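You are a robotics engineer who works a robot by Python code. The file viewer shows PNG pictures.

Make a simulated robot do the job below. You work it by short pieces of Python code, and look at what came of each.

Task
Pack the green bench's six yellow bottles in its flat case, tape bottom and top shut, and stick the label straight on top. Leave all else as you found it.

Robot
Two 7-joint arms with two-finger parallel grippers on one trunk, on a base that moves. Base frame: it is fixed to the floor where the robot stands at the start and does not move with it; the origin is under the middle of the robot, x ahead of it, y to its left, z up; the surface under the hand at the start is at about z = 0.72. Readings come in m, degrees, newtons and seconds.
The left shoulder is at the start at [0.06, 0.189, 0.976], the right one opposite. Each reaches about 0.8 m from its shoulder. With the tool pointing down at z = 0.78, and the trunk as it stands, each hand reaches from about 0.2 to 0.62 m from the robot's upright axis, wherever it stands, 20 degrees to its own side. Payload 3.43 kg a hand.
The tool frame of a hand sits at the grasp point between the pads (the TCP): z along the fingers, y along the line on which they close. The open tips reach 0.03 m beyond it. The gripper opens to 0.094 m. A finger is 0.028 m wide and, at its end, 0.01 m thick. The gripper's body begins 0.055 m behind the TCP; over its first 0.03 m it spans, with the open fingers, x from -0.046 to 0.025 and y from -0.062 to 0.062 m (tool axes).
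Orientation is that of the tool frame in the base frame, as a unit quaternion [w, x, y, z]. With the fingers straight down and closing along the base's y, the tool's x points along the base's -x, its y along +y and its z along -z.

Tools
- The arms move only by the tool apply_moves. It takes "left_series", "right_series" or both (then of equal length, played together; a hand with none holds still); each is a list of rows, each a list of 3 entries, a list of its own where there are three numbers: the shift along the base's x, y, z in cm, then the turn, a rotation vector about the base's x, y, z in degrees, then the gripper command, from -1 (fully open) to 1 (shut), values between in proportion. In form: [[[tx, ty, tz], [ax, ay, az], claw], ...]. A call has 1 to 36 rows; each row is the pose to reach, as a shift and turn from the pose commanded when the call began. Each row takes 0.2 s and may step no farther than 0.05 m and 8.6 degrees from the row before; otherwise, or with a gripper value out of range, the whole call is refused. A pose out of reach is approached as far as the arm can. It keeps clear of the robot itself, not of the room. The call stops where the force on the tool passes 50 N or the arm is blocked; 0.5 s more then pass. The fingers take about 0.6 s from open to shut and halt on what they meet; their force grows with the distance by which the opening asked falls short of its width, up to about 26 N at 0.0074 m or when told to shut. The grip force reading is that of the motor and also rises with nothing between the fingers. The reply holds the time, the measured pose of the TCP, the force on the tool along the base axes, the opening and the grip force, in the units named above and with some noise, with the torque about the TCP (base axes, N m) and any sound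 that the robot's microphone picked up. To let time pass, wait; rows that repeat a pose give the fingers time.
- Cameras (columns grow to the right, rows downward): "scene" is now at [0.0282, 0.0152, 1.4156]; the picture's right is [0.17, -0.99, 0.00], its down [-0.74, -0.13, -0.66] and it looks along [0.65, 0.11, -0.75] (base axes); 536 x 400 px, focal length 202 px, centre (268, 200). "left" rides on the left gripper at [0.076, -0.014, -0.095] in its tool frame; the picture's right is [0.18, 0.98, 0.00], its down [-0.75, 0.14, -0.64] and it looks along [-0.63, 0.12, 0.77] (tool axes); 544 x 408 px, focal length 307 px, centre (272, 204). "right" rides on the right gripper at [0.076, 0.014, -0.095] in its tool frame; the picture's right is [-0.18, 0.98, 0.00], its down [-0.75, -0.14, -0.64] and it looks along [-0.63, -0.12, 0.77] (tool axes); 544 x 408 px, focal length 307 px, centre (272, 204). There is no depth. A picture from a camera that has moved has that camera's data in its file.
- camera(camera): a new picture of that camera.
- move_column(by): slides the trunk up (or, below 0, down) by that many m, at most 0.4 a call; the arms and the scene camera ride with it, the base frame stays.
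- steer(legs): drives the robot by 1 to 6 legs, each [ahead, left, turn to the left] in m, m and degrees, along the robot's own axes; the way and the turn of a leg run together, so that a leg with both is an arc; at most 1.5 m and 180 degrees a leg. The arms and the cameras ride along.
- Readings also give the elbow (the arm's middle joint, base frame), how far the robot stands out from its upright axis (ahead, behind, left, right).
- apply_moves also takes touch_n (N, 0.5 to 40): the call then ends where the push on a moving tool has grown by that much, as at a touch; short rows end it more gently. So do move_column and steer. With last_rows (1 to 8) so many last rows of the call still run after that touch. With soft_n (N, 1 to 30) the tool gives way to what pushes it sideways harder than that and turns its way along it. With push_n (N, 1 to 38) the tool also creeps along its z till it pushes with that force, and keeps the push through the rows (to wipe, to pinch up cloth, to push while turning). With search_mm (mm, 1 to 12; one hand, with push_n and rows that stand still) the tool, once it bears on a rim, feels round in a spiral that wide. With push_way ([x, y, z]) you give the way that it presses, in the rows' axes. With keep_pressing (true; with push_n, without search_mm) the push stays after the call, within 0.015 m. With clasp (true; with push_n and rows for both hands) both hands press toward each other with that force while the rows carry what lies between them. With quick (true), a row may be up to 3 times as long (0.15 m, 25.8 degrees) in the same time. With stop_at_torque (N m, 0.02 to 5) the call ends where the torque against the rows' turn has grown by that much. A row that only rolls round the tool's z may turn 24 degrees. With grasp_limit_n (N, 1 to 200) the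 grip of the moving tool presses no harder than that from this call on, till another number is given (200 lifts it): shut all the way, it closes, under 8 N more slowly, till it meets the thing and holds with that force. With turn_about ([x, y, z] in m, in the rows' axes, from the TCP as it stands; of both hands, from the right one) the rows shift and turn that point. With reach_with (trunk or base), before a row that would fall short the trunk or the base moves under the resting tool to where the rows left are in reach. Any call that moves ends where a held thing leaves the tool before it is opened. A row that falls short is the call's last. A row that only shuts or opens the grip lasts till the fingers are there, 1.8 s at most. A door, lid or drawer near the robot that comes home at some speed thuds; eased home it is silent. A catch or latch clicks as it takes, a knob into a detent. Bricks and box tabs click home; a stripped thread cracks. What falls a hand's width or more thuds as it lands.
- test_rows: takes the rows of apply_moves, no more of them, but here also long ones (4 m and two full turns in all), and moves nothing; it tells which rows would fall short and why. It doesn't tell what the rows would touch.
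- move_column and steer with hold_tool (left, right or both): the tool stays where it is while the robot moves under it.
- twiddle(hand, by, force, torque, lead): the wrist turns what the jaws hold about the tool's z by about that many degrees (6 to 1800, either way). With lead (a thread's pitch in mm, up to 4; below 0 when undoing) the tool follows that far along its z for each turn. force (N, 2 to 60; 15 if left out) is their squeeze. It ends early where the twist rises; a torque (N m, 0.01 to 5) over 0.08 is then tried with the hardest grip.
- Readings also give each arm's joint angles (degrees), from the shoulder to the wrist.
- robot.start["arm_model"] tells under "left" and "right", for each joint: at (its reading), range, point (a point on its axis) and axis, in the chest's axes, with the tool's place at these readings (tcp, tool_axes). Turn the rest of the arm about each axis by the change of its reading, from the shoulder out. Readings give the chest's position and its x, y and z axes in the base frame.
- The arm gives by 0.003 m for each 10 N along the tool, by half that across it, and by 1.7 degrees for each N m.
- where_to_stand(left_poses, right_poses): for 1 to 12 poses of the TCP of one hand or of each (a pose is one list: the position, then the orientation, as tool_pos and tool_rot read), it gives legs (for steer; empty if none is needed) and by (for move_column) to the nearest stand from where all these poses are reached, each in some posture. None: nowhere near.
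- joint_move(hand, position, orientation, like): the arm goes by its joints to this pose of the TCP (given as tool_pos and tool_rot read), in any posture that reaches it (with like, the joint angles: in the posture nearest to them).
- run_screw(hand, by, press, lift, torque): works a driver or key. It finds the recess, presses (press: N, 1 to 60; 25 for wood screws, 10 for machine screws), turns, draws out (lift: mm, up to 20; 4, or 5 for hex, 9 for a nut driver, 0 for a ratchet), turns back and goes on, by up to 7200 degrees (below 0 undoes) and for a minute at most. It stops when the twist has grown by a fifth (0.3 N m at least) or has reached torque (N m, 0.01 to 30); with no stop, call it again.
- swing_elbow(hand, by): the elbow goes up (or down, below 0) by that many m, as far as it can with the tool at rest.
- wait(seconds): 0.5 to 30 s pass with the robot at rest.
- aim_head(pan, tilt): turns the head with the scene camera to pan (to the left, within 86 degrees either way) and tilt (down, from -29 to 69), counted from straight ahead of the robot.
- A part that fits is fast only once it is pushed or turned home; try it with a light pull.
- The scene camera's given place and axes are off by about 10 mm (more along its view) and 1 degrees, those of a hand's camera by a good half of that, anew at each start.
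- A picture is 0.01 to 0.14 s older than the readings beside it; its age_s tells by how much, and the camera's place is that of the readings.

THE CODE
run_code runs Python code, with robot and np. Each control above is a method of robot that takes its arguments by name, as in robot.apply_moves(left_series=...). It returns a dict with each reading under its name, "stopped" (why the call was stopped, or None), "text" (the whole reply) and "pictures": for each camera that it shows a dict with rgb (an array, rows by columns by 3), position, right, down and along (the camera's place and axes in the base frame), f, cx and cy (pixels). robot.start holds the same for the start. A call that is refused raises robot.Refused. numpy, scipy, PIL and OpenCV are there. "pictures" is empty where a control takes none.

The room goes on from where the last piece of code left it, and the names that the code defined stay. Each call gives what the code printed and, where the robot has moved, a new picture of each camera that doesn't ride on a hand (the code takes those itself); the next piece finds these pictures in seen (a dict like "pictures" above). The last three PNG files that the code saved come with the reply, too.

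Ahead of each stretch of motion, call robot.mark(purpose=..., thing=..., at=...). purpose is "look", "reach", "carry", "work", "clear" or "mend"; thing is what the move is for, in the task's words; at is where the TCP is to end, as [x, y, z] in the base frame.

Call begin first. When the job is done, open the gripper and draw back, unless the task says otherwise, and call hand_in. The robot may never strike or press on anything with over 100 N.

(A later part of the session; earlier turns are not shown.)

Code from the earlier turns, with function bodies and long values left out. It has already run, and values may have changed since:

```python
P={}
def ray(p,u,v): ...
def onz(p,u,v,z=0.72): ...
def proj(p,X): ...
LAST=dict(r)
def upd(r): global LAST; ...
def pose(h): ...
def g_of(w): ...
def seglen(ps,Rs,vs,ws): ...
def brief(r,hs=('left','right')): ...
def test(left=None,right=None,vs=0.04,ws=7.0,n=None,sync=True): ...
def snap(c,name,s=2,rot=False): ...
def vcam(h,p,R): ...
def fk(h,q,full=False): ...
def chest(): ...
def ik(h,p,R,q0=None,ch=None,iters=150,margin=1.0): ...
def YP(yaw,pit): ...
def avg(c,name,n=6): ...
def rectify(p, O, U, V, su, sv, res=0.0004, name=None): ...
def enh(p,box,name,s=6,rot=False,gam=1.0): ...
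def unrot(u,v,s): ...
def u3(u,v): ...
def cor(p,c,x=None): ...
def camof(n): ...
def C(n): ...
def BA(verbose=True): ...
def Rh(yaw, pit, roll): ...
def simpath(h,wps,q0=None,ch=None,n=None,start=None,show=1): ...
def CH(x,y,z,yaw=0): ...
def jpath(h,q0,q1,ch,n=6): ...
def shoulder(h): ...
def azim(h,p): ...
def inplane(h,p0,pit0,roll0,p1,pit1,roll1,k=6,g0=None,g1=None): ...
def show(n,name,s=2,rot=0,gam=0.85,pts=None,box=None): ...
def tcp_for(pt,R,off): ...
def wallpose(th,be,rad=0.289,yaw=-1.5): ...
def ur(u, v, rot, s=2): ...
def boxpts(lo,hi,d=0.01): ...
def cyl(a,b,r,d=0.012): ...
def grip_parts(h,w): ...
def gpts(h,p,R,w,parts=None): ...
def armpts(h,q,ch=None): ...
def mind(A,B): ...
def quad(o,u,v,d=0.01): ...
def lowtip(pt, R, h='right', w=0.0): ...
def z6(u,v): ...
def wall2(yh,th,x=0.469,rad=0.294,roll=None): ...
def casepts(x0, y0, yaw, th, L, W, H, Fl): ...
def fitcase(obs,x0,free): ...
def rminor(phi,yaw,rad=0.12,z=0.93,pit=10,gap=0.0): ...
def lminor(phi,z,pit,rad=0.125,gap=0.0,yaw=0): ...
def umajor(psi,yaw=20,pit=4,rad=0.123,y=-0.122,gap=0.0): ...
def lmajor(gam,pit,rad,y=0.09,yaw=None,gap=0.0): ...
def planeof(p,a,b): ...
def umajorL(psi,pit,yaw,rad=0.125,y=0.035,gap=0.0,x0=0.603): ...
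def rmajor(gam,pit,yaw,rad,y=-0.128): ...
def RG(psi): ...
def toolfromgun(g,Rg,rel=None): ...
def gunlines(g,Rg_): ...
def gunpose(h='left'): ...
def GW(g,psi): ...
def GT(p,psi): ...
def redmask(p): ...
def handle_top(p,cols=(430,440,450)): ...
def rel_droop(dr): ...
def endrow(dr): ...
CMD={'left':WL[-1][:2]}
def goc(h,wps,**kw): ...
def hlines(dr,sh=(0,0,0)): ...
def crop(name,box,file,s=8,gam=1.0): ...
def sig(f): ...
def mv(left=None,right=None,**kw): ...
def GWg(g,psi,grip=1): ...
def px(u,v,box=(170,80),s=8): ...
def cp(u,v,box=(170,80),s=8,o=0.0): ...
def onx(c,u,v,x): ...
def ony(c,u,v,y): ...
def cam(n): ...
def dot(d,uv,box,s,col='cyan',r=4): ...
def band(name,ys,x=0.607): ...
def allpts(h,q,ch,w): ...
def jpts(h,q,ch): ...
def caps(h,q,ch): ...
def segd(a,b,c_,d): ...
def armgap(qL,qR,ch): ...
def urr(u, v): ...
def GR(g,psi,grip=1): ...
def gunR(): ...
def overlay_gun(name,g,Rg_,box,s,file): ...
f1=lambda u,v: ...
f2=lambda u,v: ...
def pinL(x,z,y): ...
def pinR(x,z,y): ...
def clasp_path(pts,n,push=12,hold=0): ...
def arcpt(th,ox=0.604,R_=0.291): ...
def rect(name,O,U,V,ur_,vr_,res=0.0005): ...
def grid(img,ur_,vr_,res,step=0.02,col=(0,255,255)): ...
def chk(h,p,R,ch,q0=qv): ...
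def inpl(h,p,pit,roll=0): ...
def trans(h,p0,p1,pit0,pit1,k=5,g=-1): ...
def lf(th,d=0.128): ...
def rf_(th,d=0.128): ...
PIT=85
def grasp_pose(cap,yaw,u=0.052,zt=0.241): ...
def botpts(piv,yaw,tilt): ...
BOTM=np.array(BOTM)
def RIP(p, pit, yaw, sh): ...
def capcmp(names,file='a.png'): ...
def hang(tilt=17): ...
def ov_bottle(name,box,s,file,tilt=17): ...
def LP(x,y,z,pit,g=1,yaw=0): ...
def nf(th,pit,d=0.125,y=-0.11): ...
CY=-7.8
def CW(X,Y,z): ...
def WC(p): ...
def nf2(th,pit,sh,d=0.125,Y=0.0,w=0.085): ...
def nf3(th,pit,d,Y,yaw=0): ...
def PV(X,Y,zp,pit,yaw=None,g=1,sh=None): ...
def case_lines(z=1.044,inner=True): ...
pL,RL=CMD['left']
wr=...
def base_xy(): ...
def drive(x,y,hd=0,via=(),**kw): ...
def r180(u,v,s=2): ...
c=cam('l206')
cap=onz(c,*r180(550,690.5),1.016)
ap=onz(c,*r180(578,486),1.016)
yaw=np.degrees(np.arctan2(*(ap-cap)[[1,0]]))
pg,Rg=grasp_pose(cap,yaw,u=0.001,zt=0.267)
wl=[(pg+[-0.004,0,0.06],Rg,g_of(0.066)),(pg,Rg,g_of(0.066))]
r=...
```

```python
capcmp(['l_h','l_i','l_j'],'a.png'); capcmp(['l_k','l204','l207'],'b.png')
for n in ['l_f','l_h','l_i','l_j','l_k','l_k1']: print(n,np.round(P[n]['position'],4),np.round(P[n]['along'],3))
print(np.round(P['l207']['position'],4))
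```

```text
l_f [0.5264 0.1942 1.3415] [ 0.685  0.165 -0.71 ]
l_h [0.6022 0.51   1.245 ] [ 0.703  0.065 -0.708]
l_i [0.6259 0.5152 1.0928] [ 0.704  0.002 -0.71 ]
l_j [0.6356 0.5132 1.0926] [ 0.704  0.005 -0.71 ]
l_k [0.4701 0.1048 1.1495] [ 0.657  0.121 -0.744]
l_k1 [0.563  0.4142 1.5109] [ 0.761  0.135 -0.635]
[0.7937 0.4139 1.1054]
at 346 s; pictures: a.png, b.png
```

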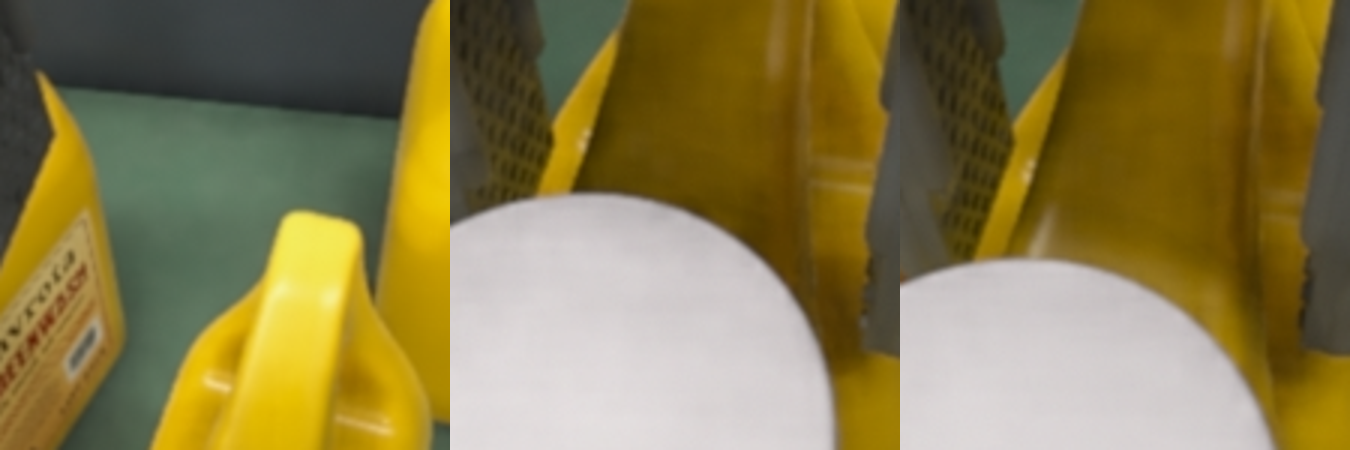

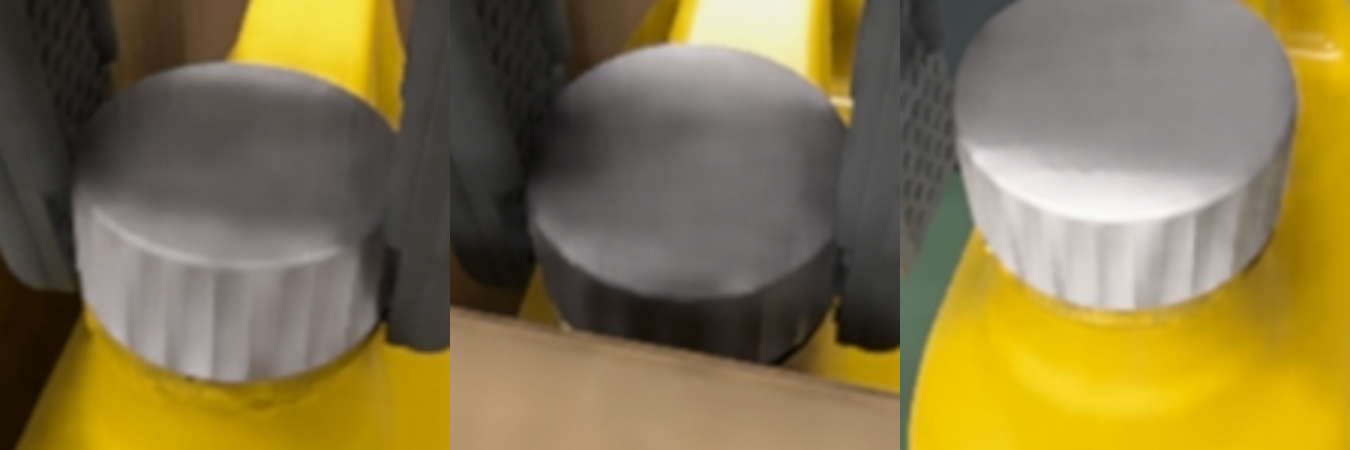

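```python
def capin(name,u,v,wpx):
    # cap top centre in the tool frame from its image place and width (rotated 2x picture)
    c=cam(name); uu,vv=r180(u,v); d=ray(c,uu,vv); X=c['position']+d*(0.046*c['f']/(wpx/2))/(d@c['along']); p,R=pose('left'); return R.inv().apply(X-p).round(4)
print(capin('l207',509,420,227))
CMD.clear()
robot.mark(purpose='reach',thing='yellow bottle',at=list(pg.round(3)))
r=mv(left=[(pg+[0,0,-0.001],Rg,g_of(0.056)),(pg+[0,0,-0.001],Rg,1)],n=3,hold=3)
robot.mark(purpose='carry',thing='yellow bottle',at=list((pg+[0,0,0.07]).round(3)))
r=mv(left=[(pg+[0.004,0,0.02],Rg,1),(pg+[0.004,0,0.04],Rg,1),(pg+[0,0,0.075],Rg,1)],vs=0.008,hold=1)
avg('left','l208',3); capcmp(['l207','l208','l_k'],'b.png')
```

```text
[-0.0041  0.0035  0.0009]
t 347.0 stopped: None
left pos [0.8819 0.4238 1.0165] z [ 0.088 -0.006 -0.996] y [0.094 0.996 0.002] F [-3.2, -4.0, 0.9] T [-0.03, -0.02, -0.03] w 0.0462 gf 25.9 q [-0.3, 82.1, 11.8, 42.3, 0.8, 38.6, -5.6]
  | left joints allow a turn about the tool's z of: [160.0, -170.0]
  | robot x, y, heading: [0.2744, 0.2408, -0.1]
  | chest position: [0.277, 0.2406, 1.4173]
t 350.3 stopped: None
left pos [0.883  0.425  1.0926] z [ 0.088 -0.008 -0.996] y [ 0.086  0.996 -0.   ] F [-0.2, -0.4, -30.2] T [0.1, 0.02, 0.03] w 0.0444 gf 22.3 q [-0.4, 66.2, 15.4, 53.8, 0.6, 39.2, -4.9]
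  | left joints allow a turn about the tool's z of: [160.0, -170.0]
  | robot x, y, heading: [0.2744, 0.2408, -0.1]
  | chest position: [0.2832, 0.243, 1.4166]
at 350 s; pictures: scene, b.png
```

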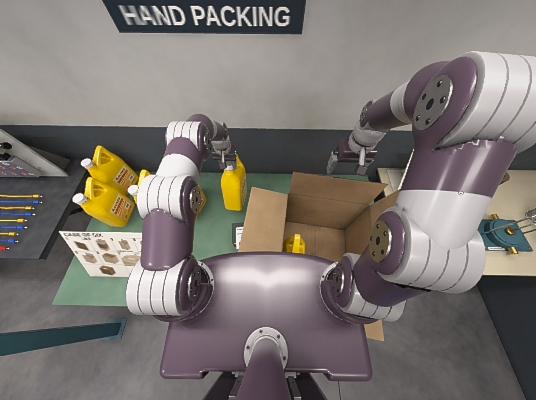

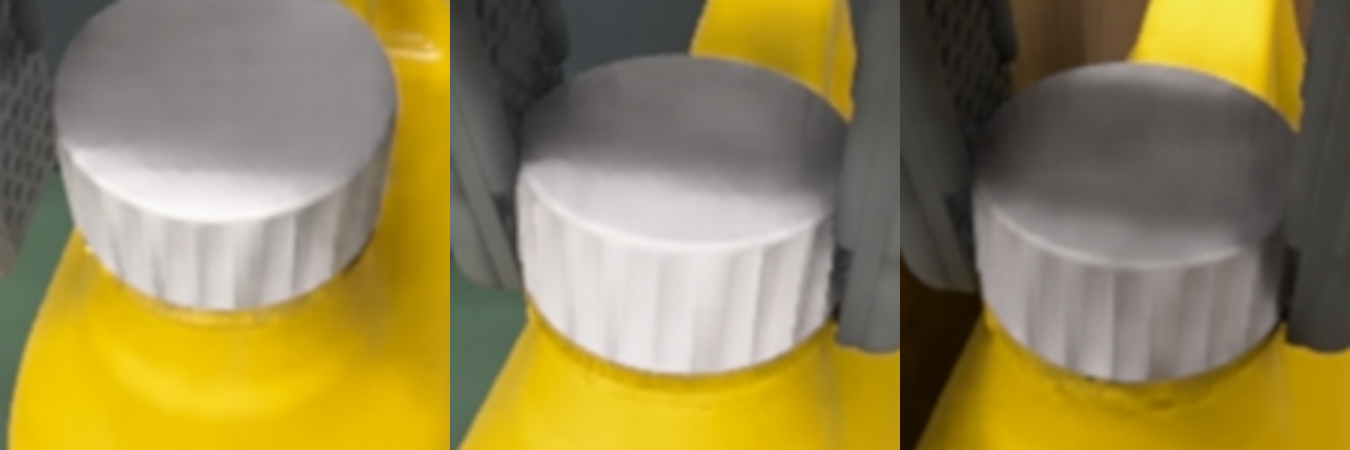

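```python
sh=shoulder('left'); print(sh)
def SP(r_,az,z,pit,yaw=None,g=1,sh=None):
    sh=shoulder('left') if sh is None else sh
    return (np.array([sh[0]+r_*np.cos(np.radians(az)),sh[1]+r_*np.sin(np.radians(az)),z]),Rh(az if yaw is None else yaw,pit,0),g)
wl=[SP(0.525,-0.5,1.17,85,-5.5),SP(0.46,-1,1.28,84,-6.5),SP(0.41,-1,1.38,82,-7.8),SP(0.385,-1,1.435,78,-7.8)]
r=test(left=wl,vs=0.022)
if 'every row' in r['text']:
    robot.mark(purpose='carry',thing='yellow bottle',at=[0.52,0.03,1.435])
    r=mv(left=wl,vs=0.022,hold=1)
    avg('left','l209',3); capcmp(['l208','l209','l_k'],'b.png')
    avg('scene','s209',2); f=hang(17); show('s209','a.png',4,pts=case_lines()+[f(q) for q in BOTM],box=(120,100,400,310))
```

```text
[0.3425 0.4317 1.4161]
18 rows: every row is in reach
t 355.3 stopped: None
left pos [0.7281 0.4283 1.4359] z [ 0.207 -0.03  -0.978] y [ 0.135  0.991 -0.002] F [0.9, -0.3, -30.4] T [0.06, 0.05, 0.0] w 0.0446 gf 21.6 q [0.3, 1.4, 15.3, 97.6, 2.1, 53.6, -9.1]
  | left joints allow a turn about the tool's z of: [160.0, -180.0]
  | robot x, y, heading: [0.2744, 0.2408, -0.1]
  | chest position: [0.2809, 0.2428, 1.4165]
at 355 s; pictures: scene, b.png, a.png
```

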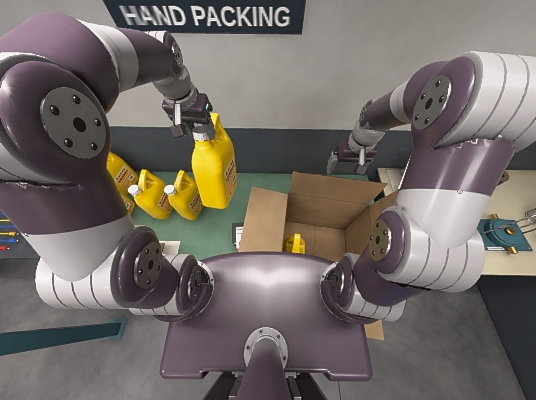

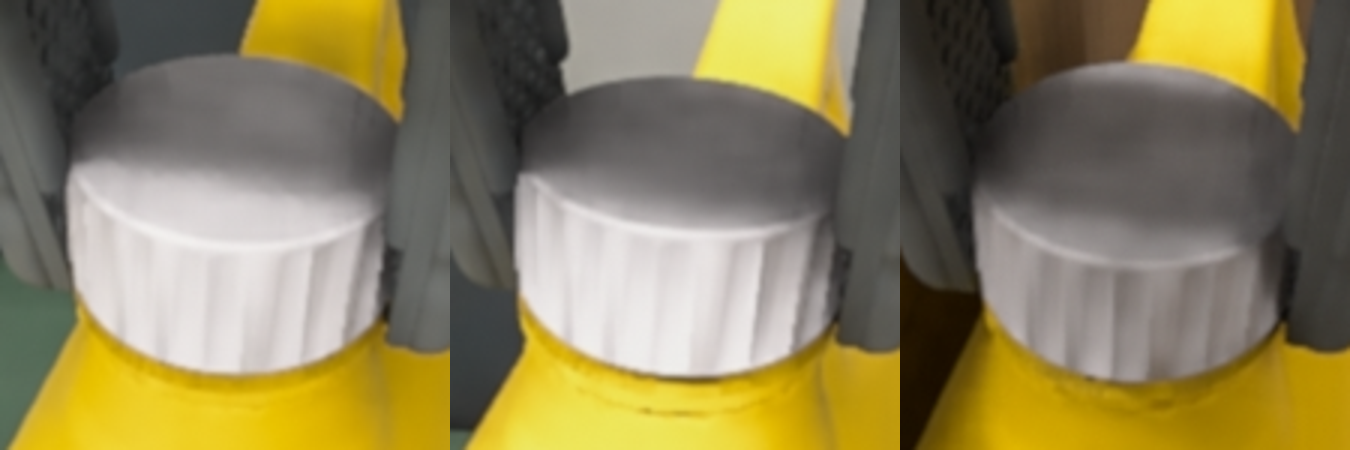

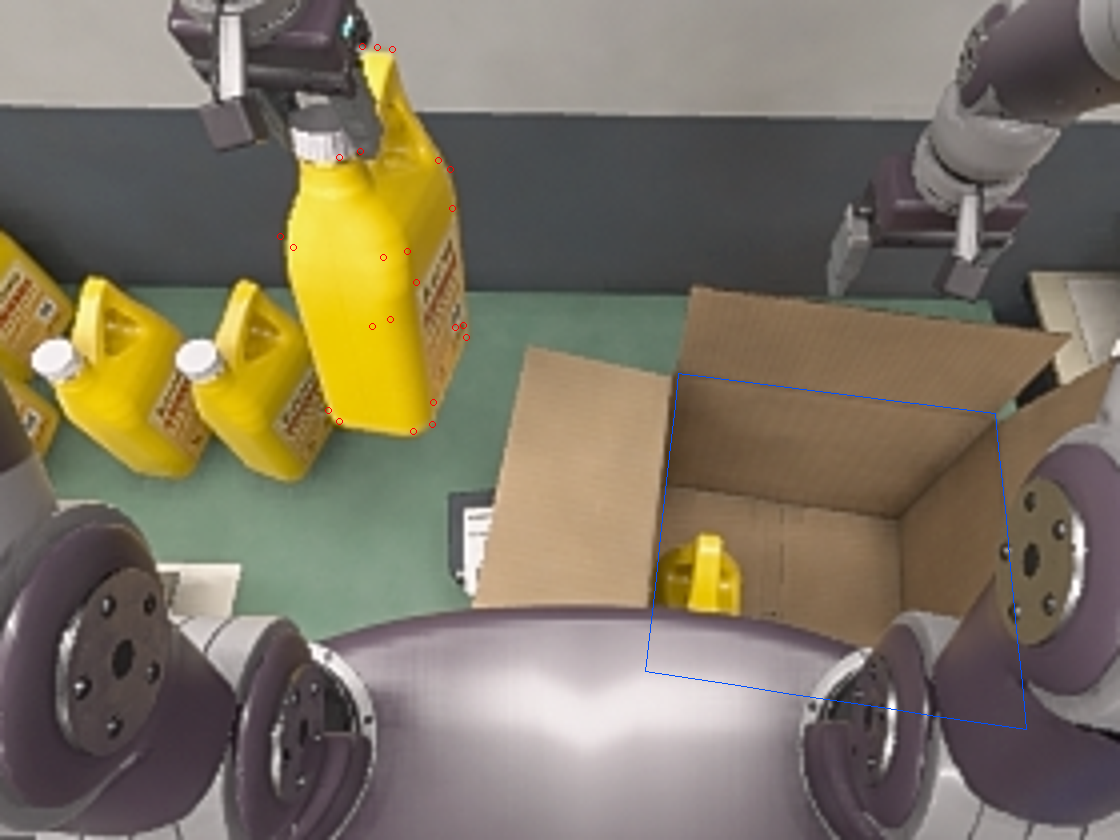

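```python
robot.mark(purpose='carry',thing='yellow bottle',at=[0.52,-0.03,1.435])
r=drive(0.066,-0.21)
avg('left','l210',3); capcmp(['l209','l210','l_k'],'b.png')
avg('scene','s210',3); f=hang(17); show('s210','a.png',4,pts=case_lines()+[f(q) for q in BOTM],box=(120,60,400,290)); show('l210','c.png',2,rot=180,pts=case_lines())
```

```text
t 373.0 stopped: None
left pos [ 0.5211 -0.0299  1.4374] z [ 0.207 -0.032 -0.978] y [ 0.139  0.99  -0.003] F [0.2, 0.1, -29.5] T [-0.03, 0.02, 0.01] w 0.0444 gf 21.1 q [0.3, 1.4, 15.3, 97.5, 2.2, 53.6, -9.2]
right pos [ 0.4967 -0.4636  1.3088] z [ 0.084  0.002 -0.996] y [0.008 1.    0.002] F [0.3, -0.3, 0.5] T [-0.05, 0.0, -0.02] w 0.0852 gf 0.0 q [9.9, 11.1, 20.2, 106.0, 1.5, 37.8, -10.9]
  | robot x, y, heading: [0.0655, -0.217, 0.0]
  | chest position: [0.0736, -0.2132, 1.4173]
at 374 s; pictures: scene, b.png, a.png, c.png
```

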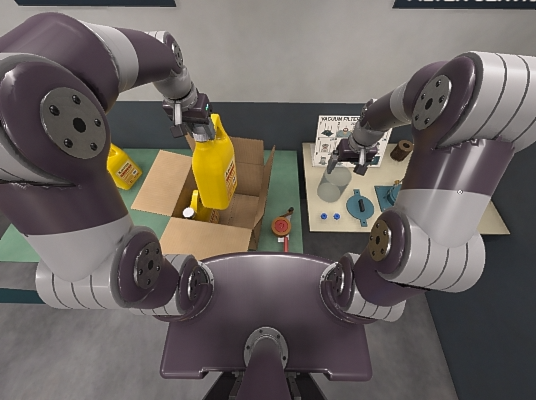

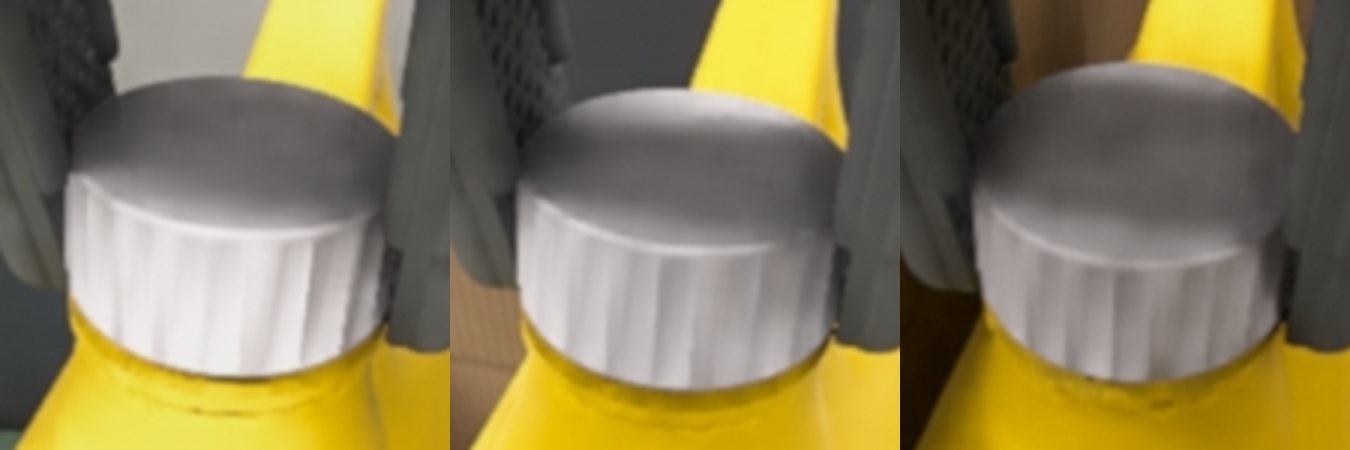

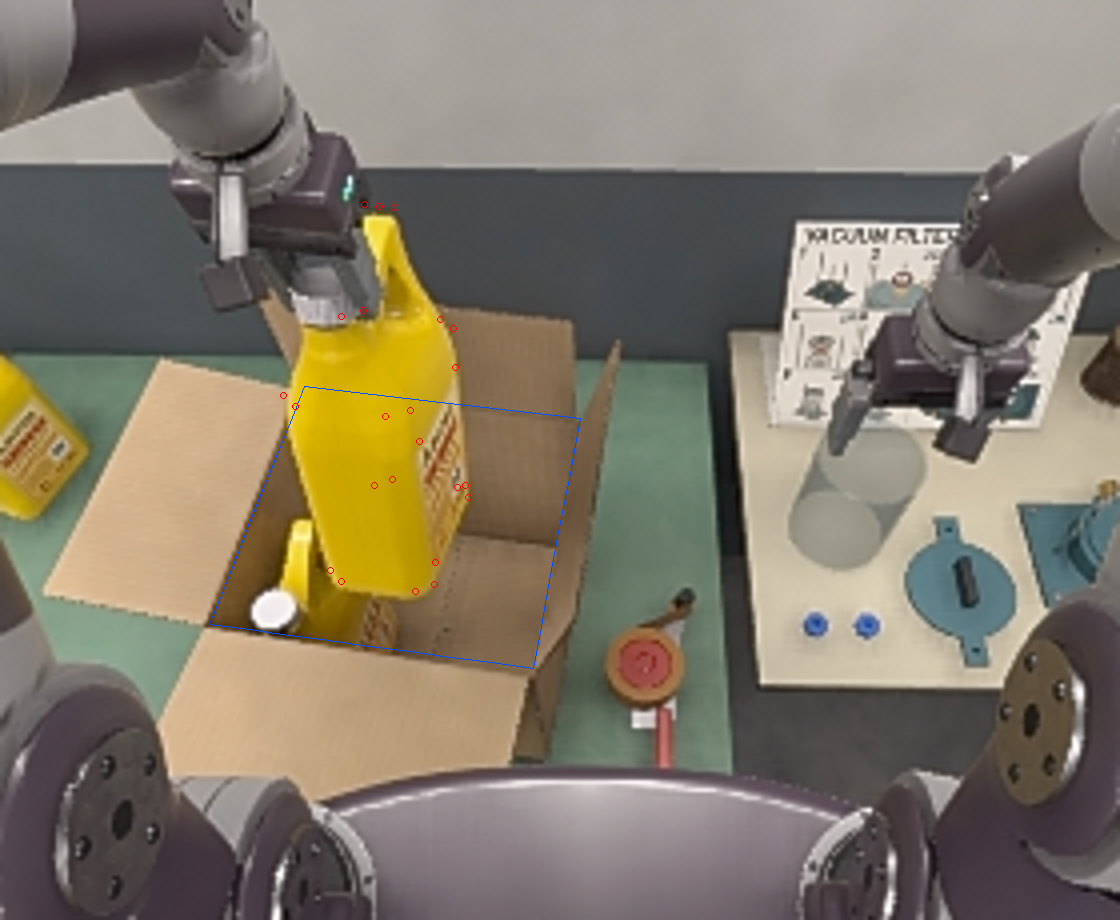

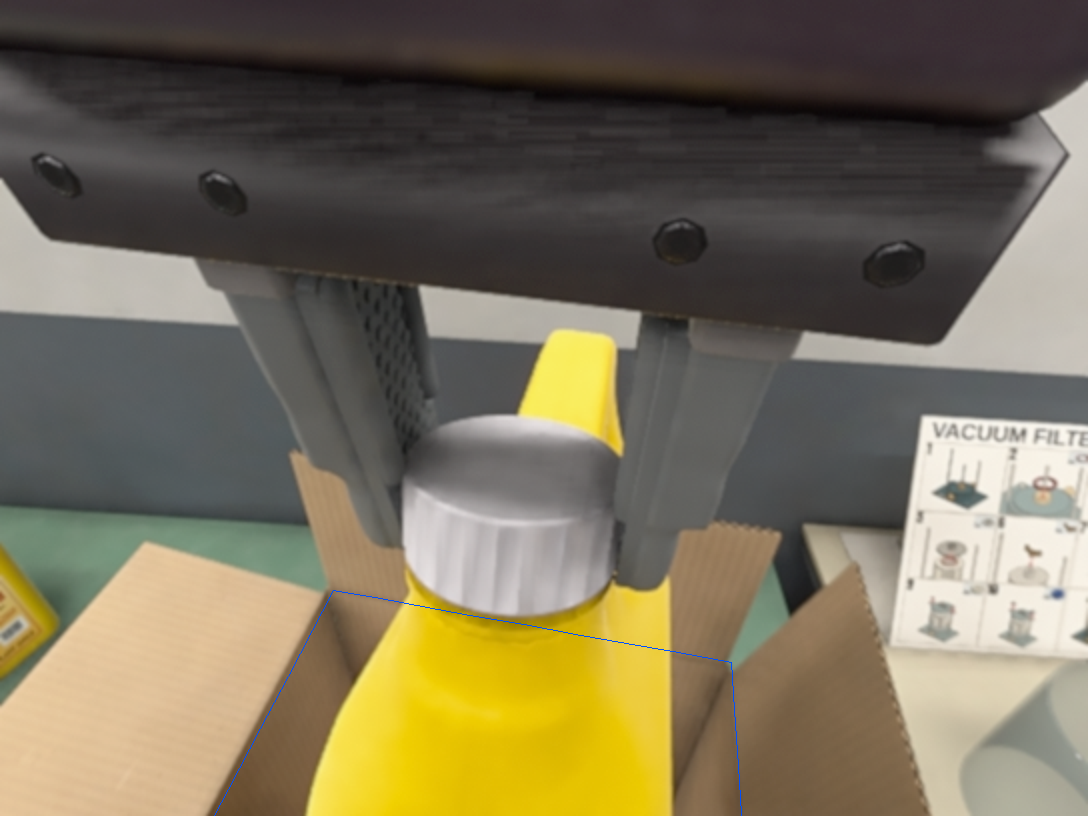

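```python
def PV(X,Y,zt,pit,yaw=None,g=1,rip=True):
    # pivot at case X,Y; TCP height about zt
    yaw=CY if yaw is None else yaw
    p=CW(X,Y,zt-0.016); R=RIP(p,pit,yaw,shoulder('left')) if rip else Rh(yaw,pit,0); return (p-R.apply([0,0,0.016]),R,g)
wl=[PV(0.130,-0.085,1.425,79,rip=False),PV(0.130,-0.110,1.385,81,rip=False),PV(0.129,-0.113,1.32,84),PV(0.127,-0.115,1.20,85),PV(0.126,-0.116,1.075,85)]
r=test(left=wl,vs=0.022)
if 'every row' in r['text']:
    robot.mark(purpose='carry',thing='yellow bottle',at=list(PV(0.035,-0.116,1.031,85)[0].round(3)))
    r=mv(left=wl,vs=0.022,hold=1)
    avg('left','l211',3); avg('scene','s211',3); f=hang(17.5); show('s211','a.png',6,pts=case_lines()+[f(q) for q in BOTM],box=(140,110,300,270)); show('l211','c.png',2,rot=180,pts=case_lines()+case_lines(0.728))
    print(WC(pose('left')[0]))
```

```text
19 rows: every row is in reach
t 378.8 stopped: None
left pos [ 0.5123 -0.1125  1.0737] z [ 0.087 -0.02  -0.996] y [ 0.14   0.99  -0.008] F [-0.3, 1.0, -29.5] T [0.07, -0.07, 0.01] w 0.0444 gf 20.9 q [-12.7, 41.4, 37.8, 86.2, 0.1, 9.3, 4.8]
  | left joints allow a turn about the tool's z of: [180.0, -160.0]
  | robot x, y, heading: [0.0655, -0.217, 0.0]
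  | chest position: [0.075, -0.2127, 1.4174]
[ 0.1252 -0.1161  1.0737]
at 379 s; pictures: scene, a.png, c.png
```

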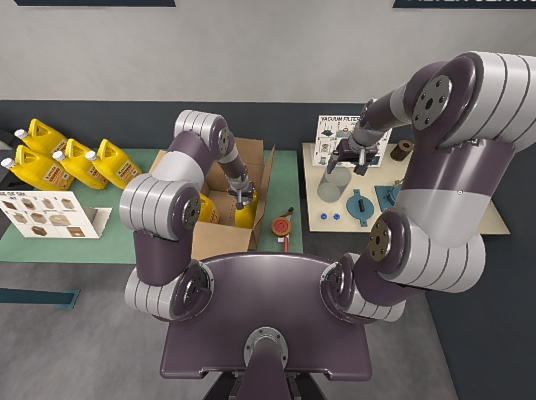

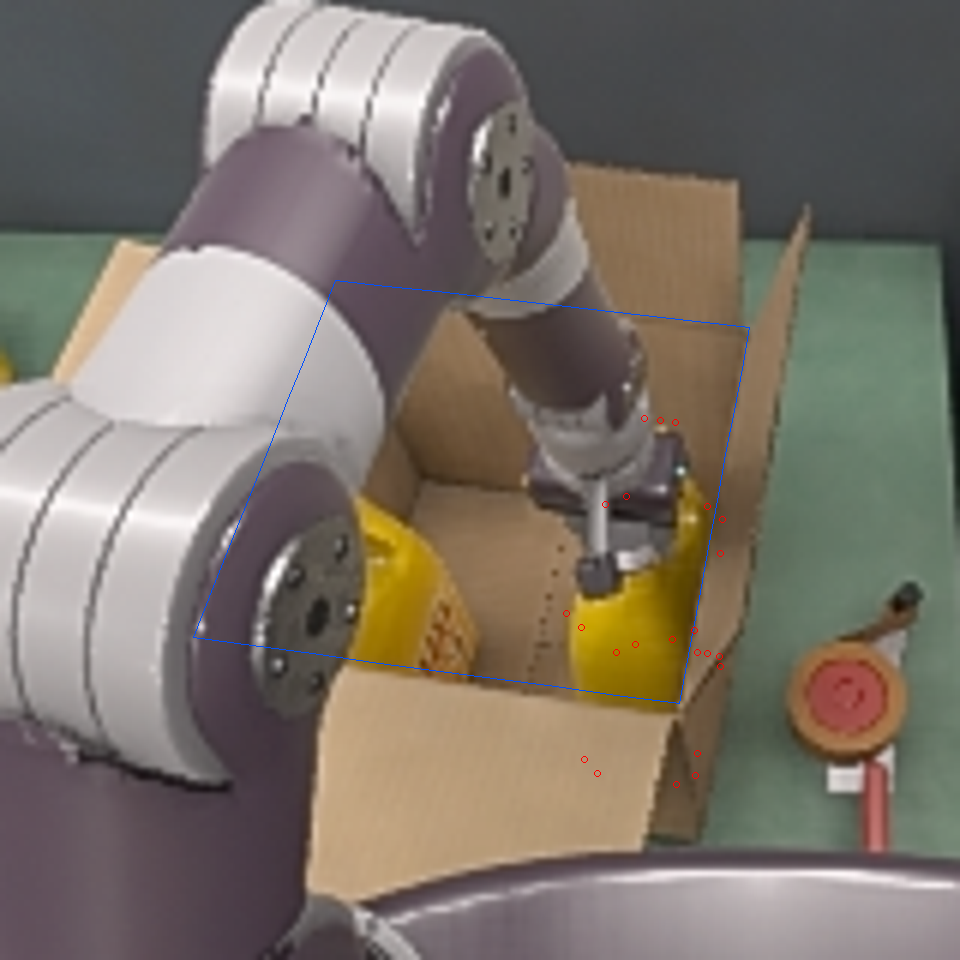

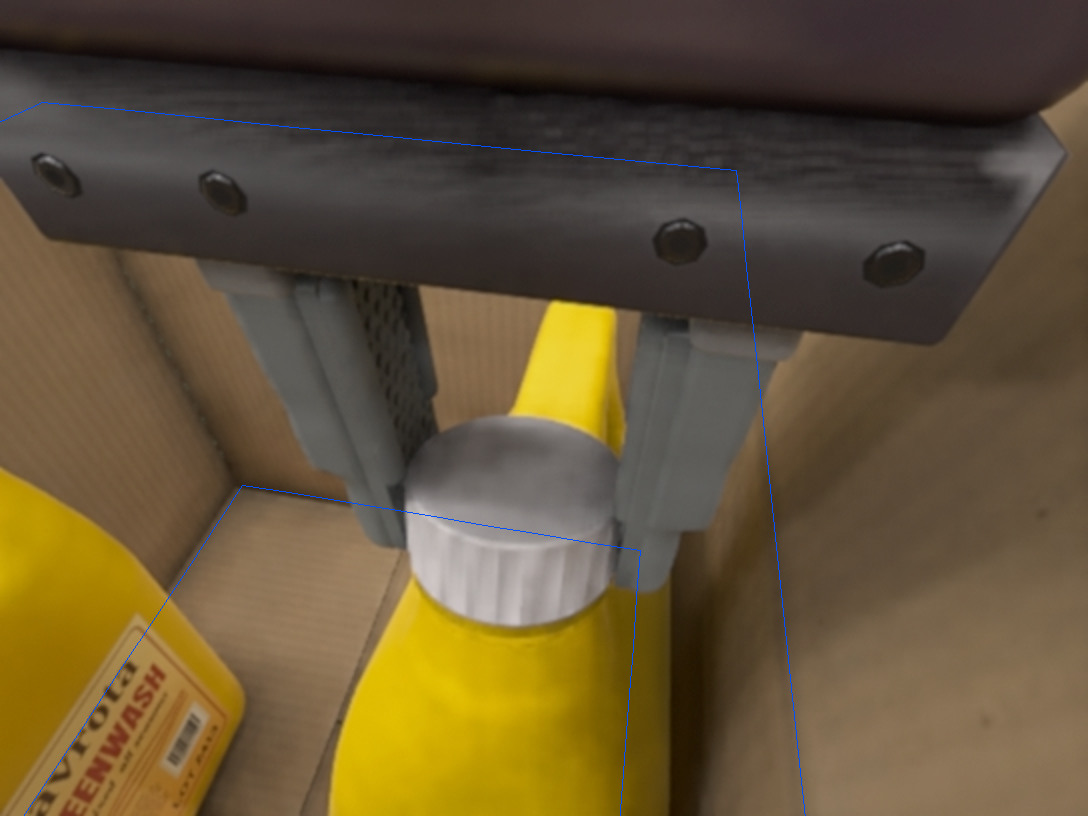

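```python
r=mv(left=[PV(0.126,-0.116,1.050,85)],n=5,touch_n=10)
z0=pose('left')[0][2]; print(z0)
```

```text
t 380.4 stopped: stopped in row 5 (left hand): the force on the tool changed by as much as was asked; the commanded pose now lies on the row's line, as far along as the tool got
left pos [ 0.5135 -0.112   1.0604] z [ 0.081 -0.02  -0.997] y [ 0.138  0.99  -0.008] F [-0.1, 0.2, -27.8] T [0.1, 0.06, -0.01] w 0.0444 gf 21.2 q [-12.7, 43.8, 37.8, 84.4, 0.1, 8.9, 4.9]
  | left joints allow a turn about the tool's z of: [180.0, -160.0]
  | robot x, y, heading: [0.0655, -0.217, 0.0]
  | chest position: [0.0749, -0.2128, 1.4173]
  | stopped in row 5 (left hand): the force on the tool changed by as much as was asked; the commanded pose now lies on the row's line, as far along as the tool got
1.0604
at 380 s; pictures: scene
```

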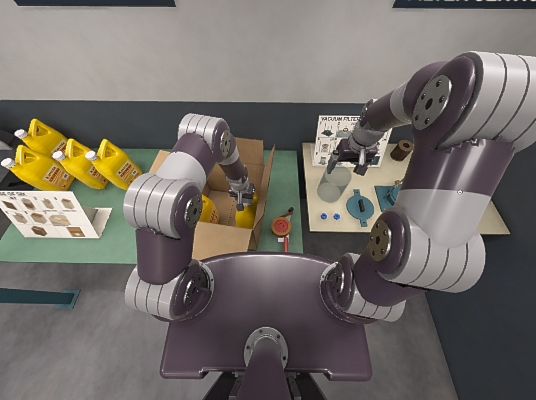

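```python
wl=[PV(0.122,-0.116,z0-0.0045,85),PV(0.104,-0.116,z0-0.008,85),PV(0.082,-0.116,z0-0.013,85),PV(0.059,-0.116,z0-0.0205,85),PV(0.035,-0.116,z0-0.031,85)]
r=test(left=wl,vs=0.012)
if 'every row' in r['text']:
    r=mv(left=wl,vs=0.012,hold=2); print(WC(pose('left')[0]))
    avg('left','l212',3); show('l212','c.png',2,rot=180,pts=case_lines()+case_lines(0.728))
```

```text
9 rows: every row is in reach
t 382.8 stopped: None
left pos [ 0.427  -0.1019  1.038 ] z [ 0.107 -0.021 -0.994] y [ 0.134  0.991 -0.007] F [8.2, -1.3, 8.5] T [0.22, -0.15, -0.08] w 0.0444 gf 21.4 q [-14.5, 34.4, 55.5, 90.2, 3.3, -6.6, 3.8]
  | left joints allow a turn about the tool's z of: [340.0, -330.0]
  | robot x, y, heading: [0.0657, -0.217, 0.0]
  | chest position: [0.0717, -0.2143, 1.4155]
[ 0.0393 -0.1172  1.038 ]
at 383 s; pictures: scene, c.png
```

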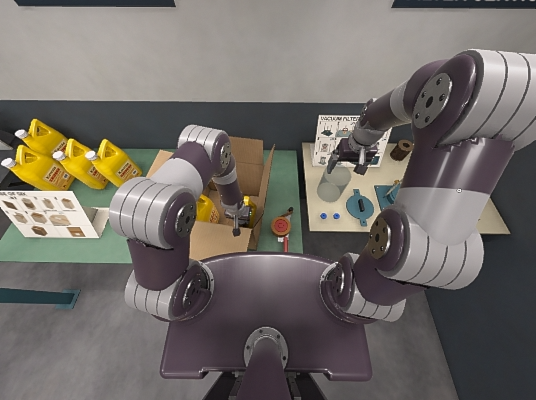

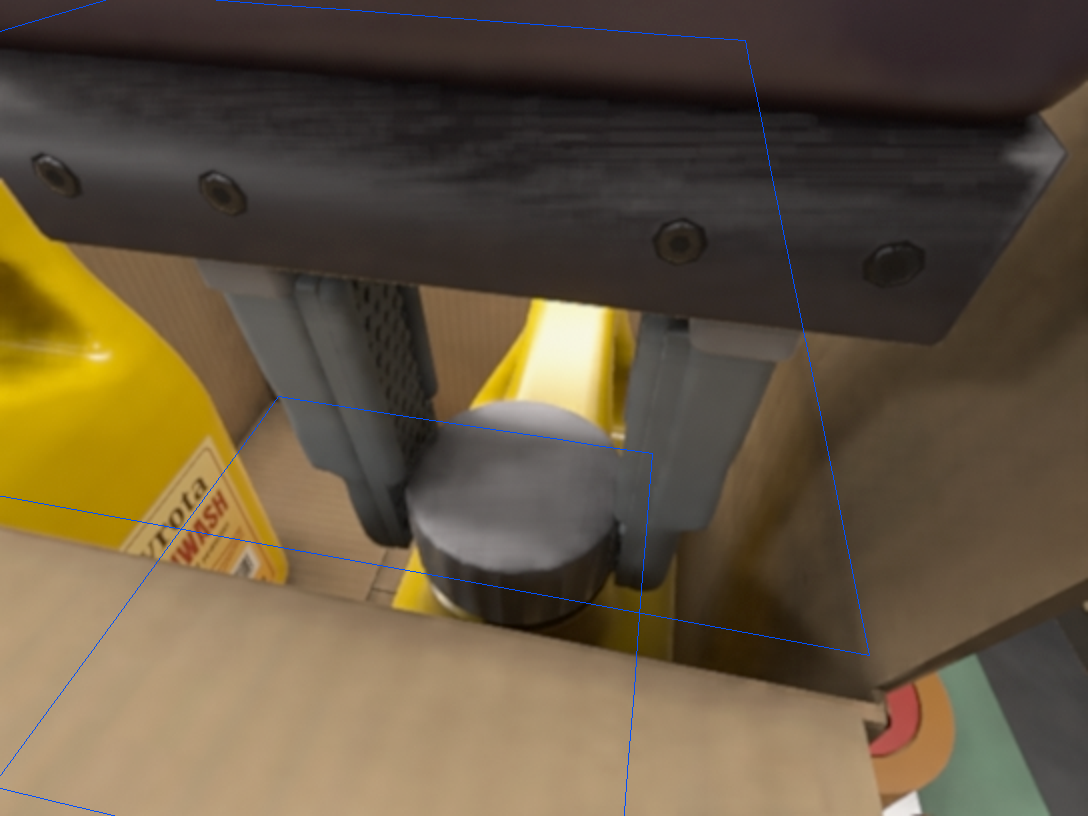

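```python
c=cam('l212')
for z in (1.044,1.047):
    print(z,[WC(onz(c,*r180(u,v),z)).round(4) for u,v in ((0,530),(285,585),(675,660),(880,698))])
print('cap',WC(onz(c,*r180(515,485),1.0235)))
c=cam('l204')
for z in (1.044,1.047):
    print(z,[WC(onz(c,*r180(u,v),z)).round(4) for u,v in ((110,510),(400,567),(675,620),(1080,695))])
print('cap',WC(onz(c,*r180(515,470),1.0235)))
avg('scene','s212',4); show('s212','a.png',6,pts=case_lines(),box=(140,110,300,270))
```

```text
1.044 [array([-0.0025, -0.047 ,  1.044 ]), array([-0.0026, -0.0929,  1.044 ]), array([-0.0027, -0.1478,  1.044 ]), array([-0.0026, -0.1737,  1.044 ])]
1.047 [array([-0.004 , -0.0503,  1.047 ]), array([-0.0041, -0.0945,  1.047 ]), array([-0.0042, -0.1473,  1.047 ]), array([-0.004 , -0.1722,  1.047 ])]
cap [ 0.0378 -0.1172  1.0235]
1.044 [array([0.0037, 0.1768, 1.044 ]), array([0.0027, 0.1294, 1.044 ]), array([0.0019, 0.09  , 1.044 ]), array([0.0014, 0.0397, 1.044 ])]
1.047 [array([0.002 , 0.1739, 1.047 ]), array([0.001 , 0.1283, 1.047 ]), array([0.0003, 0.0905, 1.047 ]), array([-0.0002,  0.042 ,  1.047 ])]
cap [0.0401 0.121  1.0235]
at 383 s; pictures: a.png
```

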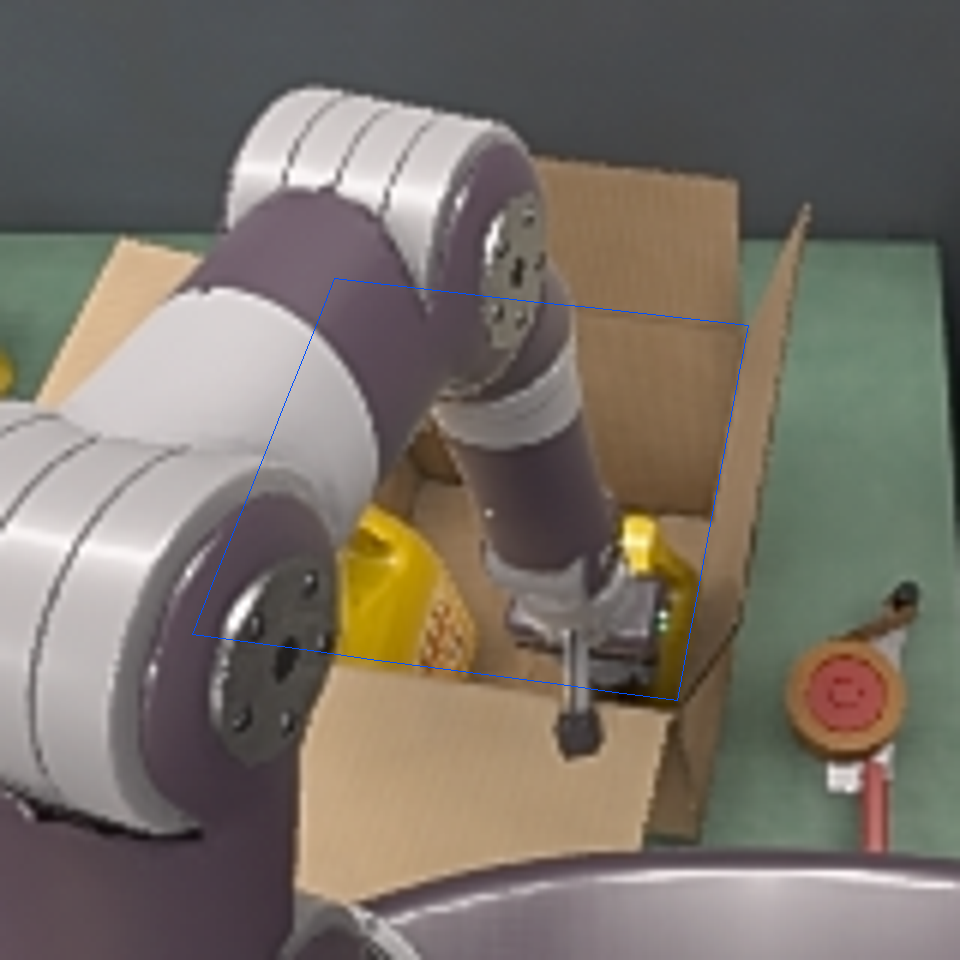

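```python
def FV(X,Y,zt,pit,g=1):
    p=CW(X,Y,zt-0.018); R=Rh(CY,pit,0); return (p-R.apply([0,0,0.018]),R,g)
def simseq(wps,ch,q0,h='left',show=3):
    return simpath(h,wps[1:],q0=q0,ch=ch,start=(wps[0][0],wps[0][1]),show=show)
ch=CH(0.275,0.25,1.4172); shp=ch[0]+[0.059,0.189,0]
capC=np.array([0.789,0.709,1.016])
seq=[(capC+[0,0,0.001],Rh(162,90,0),1),(capC+[0,0,0.12],Rh(162,90,0),1),SP(0.47,24,1.24,90,150,sh=shp),SP(0.42,14,1.31,90,110,sh=shp),SP(0.385,4,1.34,90,55,sh=shp),SP(0.36,-4,1.36,90,0,sh=shp),SP(0.34,-12,1.435,79,CY,sh=shp),FV(0.205,0.26,1.435,76),FV(0.205,0.115,1.42,74),FV(0.21,0.115,1.36,73),FV(0.296,0.115,1.33,73),FV(0.296,0.115,1.035,73)]
q0,e,er=ik('left',seq[0][0],seq[0][1],np.array([30,80,12,43,0,40,130.]),ch); print(q0.round(),e)
simseq(seq,ch,q0)
```

```text
[ 31.  84.  11.  41.  -0.  45. 131.] 9.826400332240735e-05
0 [0.789 0.709 1.057] [ 31.  75.  13.  47.  -0.  45. 131.] err 0.000 0.0 dq 8
3 [0.781 0.685 1.168] [ 29.  54.  17.  63.  -0.  47. 129.] err 0.000 0.0 dq 9
6 [0.761 0.619 1.248] [ 23.  35.  20.  78.  -0.  47. 122.] err 0.000 0.0 dq 4
9 [0.749 0.573 1.285] [ 18.  27.  20.  85.  -0.  49. 106.] err 0.000 0.0 dq 5
12 [0.739 0.532 1.314] [13. 21. 20. 89. -0. 50. 90.] err 0.000 0.0 dq 6
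15 [0.73  0.503 1.325] [ 9. 17. 20. 92. -0. 51. 73.] err 0.000 0.0 dq 6
18 [0.721 0.475 1.336] [ 5. 14. 20. 95. -0. 51. 56.] err 0.000 0.0 dq 6
21 [0.711 0.452 1.345] [ 2. 11. 20. 97. -0. 52. 38.] err 0.000 0.0 dq 6
24 [0.702 0.432 1.353] [-1.  9. 20. 99.  0. 52. 21.] err 0.000 0.0 dq 6
27 [0.691 0.41  1.366] [ -5.   6.  20. 101.  -0.  53.   4.] err 0.000 0.0 dq 5
30 [0.658 0.333 1.435] [-19.  -7.  17. 107.  -3.  52.  13.] err 0.000 0.0 dq 8
33 [0.633 0.217 1.431] [-41.  -1.  17. 101. -10.  51.  38.] err 0.000 0.0 dq 8
36 [0.618 0.106 1.412] [-55.  12.  16.  88. -15.  54.  55.] err 0.000 0.0 dq 5
39 [0.685 0.097 1.337] [-49.  24.  18.  81. -16.  44.  51.] err 0.000 0.0 dq 6
42 [0.708 0.094 1.234] [-47.  36.  23.  77. -20.  33.  55.] err 0.000 0.0 dq 5
45 [0.708 0.094 1.114] [-47.  50.  28.  69. -29.  22.  65.] err 0.000 0.0 dq 5
47 [0.708 0.094 1.034] [-47.  63.  30.  59. -35.  19.  71.] err 0.000 0.0 dq 7
at 383 s; pictures: none, as the robot has not moved
```

```python
def release_and_go(wl_rest,wr=None,w=0.058,vs=0.045,ws=8.2):
    pL,RL=pose('left'); c=CMD.get('left',(pL,RL))
    r=mv(left=[(c[0]+[0.002,0,0.005],c[1],g_of(w))],n=2,hold=1,quiet=True)
    pL,RL=pose('left'); CMD.pop('left',None); print('released',WC(pL).round(4),r['left_ft_force'],r['left_gripper_width'])
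    wl=[(pL+[0.001,0,0.045],RL,g_of(w))]+wl_rest
    r=test(left=wl,right=wr,vs=vs,ws=ws,sync=False)
    if 'every row' in r['text']: return mv(left=wl,right=wr,vs=vs,ws=ws,sync=False)
b=base_xy(); g=g_of(0.066)
pre=np.array([b[0]+0.514,b[1]+0.459,1.18])
rest=[(np.array([0.45,-0.08,1.14]),Rh(10,89,0),g),(np.array([0.49,0.02,1.175]),Rh(60,90,0),g),(np.array([0.54,0.14,1.18]),Rh(112,90,0),g),(pre,Rh(162,90,0),g)]
wr=[SP(0.38,-45,1.31,85,sh=shoulder('right'),g=g_of(0.085))]
robot.mark(purpose='clear',thing='yellow bottle',at=list(pre.round(3)))
r=release_and_go(rest,wr)
avg('scene','s213',3); show('s213','a.png',6,pts=case_lines(),box=(140,110,300,270))
```

```text
released [ 0.0341 -0.1154  1.0344] [-0.4, -0.3, -0.2] 0.0583
22 rows: left hand would fall short: row 4, 5, 6, 7, 8, 9, 10, 11, 12, 13, 14, 15, 16, 17, 18, 19, 20, 21, 22 (row 4: joint 5 at its end (1 is at the shoulder); short by 0.009 m and 3.0 degrees; another posture of the arm reaches the last pose; with reach_with the robot looks for a place from which the rows are in reach)
at 384 s; pictures: scene, a.png
```

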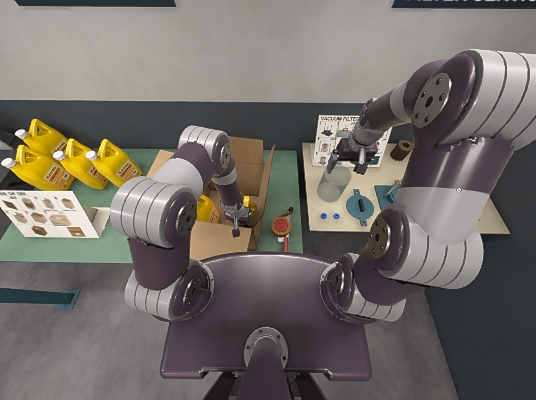

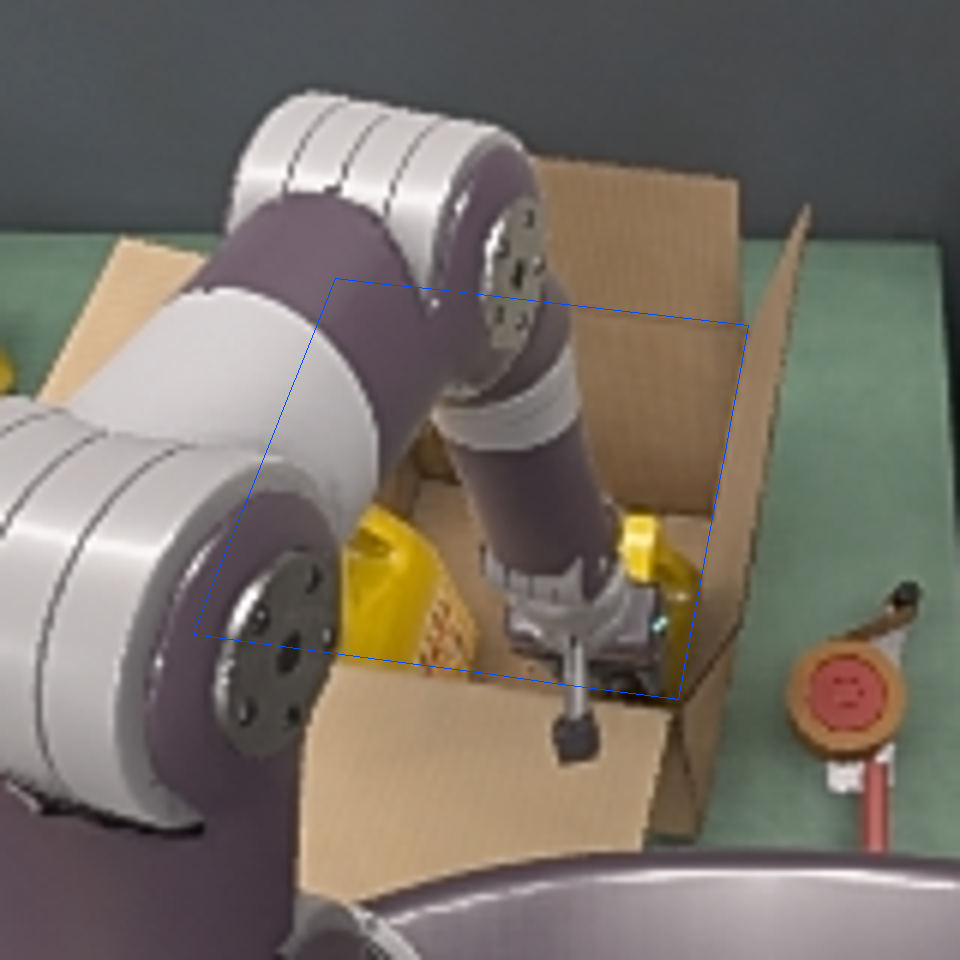

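```python
pL,RL=pose('left'); sh=shoulder('left'); print(LAST['left_joint angles'])
def RW(p,pit,yaw,g): p=np.array(p,float); return (p,RIP(p,pit,yaw,shoulder('left')),g)
wl=[RW(pL+[0.001,0,0.045],86,CY,g_of(0.058)),RW(pL+[0.02,-0.005,0.10],89,CY,g),RW([0.465,-0.075,1.17],90,15,g),RW([0.50,0.03,1.18],90,62,g),RW([0.54,0.14,1.18],90,112,g),RW(pre,90,162,g)]
r=test(left=wl,right=wr,vs=0.045,ws=8.2,sync=False)
if 'every row' in r['text']:
    r=mv(left=wl,right=wr,vs=0.045,ws=8.2,sync=False)
    avg('scene','s213',3); show('s213','a.png',6,pts=case_lines(),box=(140,110,300,270))
```

```text
[-14.3, 35.2, 55.5, 89.9, 1.6, -5.9, 5.2]
24 rows: every row is in reach
Traceback (most recent call last):
  File "code206", line 7, in <module>
    r=mv(left=wl,right=wr,vs=0.045,ws=8.2,sync=False)
  File "code89", line 3, in mv
    r=go(left=left,right=right,base=base,**kw)
  File "code4", line 68, in go
    r=upd(robot.apply_moves(**rows,**kw))
          ~~~~~~~~~~~~~~~~~^^^^^^^^^^^^^
Refused: row 9 steps farther than a row can; nothing moved
at 384 s; pictures: scene
```

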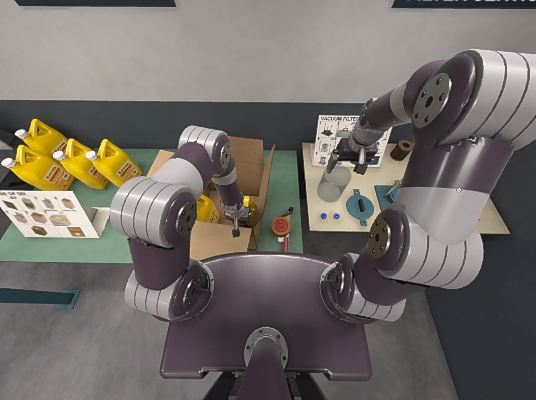

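```python
r=mv(left=wl,right=wr,vs=0.04,ws=7.2,sync=False)
avg('scene','s213',3); show('s213','a.png',6,pts=case_lines(),box=(140,110,300,270))
if r['stopped'] is None:
    robot.mark(purpose='reach',thing='yellow bottle',at=[0.789,0.709,1.18])
    r=drive(0.272,0.247)
    avg('left','l214',4); show('l214','c.png',2,gam=0.8,pts=[[0.789,0.709,1.016],[0.789+0.112*np.cos(np.radians(18)),0.709-0.112*np.sin(np.radians(18)),1.016]])
    avg('scene','s214',3); show('s214','b.png',4,pts=case_lines()+[[0.789,0.709,1.016]],box=(40,100,400,310))
```

```text
t 390.9 stopped: None
left pos [0.5809 0.2429 1.1786] z [-0.004  0.001 -1.   ] y [-0.304 -0.953  0.001] F [0.5, -0.6, 0.0] T [0.0, -0.02, 0.02] w 0.0666 gf 0.1 q [30.9, 56.5, 13.0, 60.4, -0.1, 50.4, 131.8]
right pos [ 0.398  -0.671   1.3104] z [ 0.061 -0.062 -0.996] y [ 0.708  0.706 -0.001] F [0.1, 0.2, 0.1] T [0.02, -0.02, 0.01] w 0.0852 gf 0.1 q [44.8, 13.8, 19.0, 104.3, 0.0, 37.9, 0.0]
  | left joints allow a turn about the tool's z of: [300.0, -40.0]
  | right joints allow a turn about the tool's z of: [170.0, -170.0]
  | robot x, y, heading: [0.0655, -0.217, 0.0]
  | chest position: [0.0701, -0.2121, 1.4207]
t 394.4 stopped: None
left pos [0.7897 0.7084 1.1784] z [-0.004 -0.001 -1.   ] y [-0.302 -0.953  0.003] F [0.9, 0.3, 0.7] T [-0.03, 0.03, 0.04] w 0.0666 gf 0.0 q [30.9, 56.5, 13.0, 60.4, -0.1, 50.4, 131.7]
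right pos [ 0.61   -0.2054  1.3107] z [ 0.06  -0.064 -0.996] y [ 0.707  0.707 -0.003] F [0.6, 0.4, -0.2] T [-0.02, -0.02, 0.0] w 0.0852 gf 0.0 q [44.8, 13.9, 18.9, 104.2, 0.0, 38.0, 0.0]
  | robot x, y, heading: [0.2776, 0.2511, -0.3]
  | chest position: [0.2803, 0.2529, 1.4201]
at 394 s; pictures: scene, a.png, c.png, b.png
```

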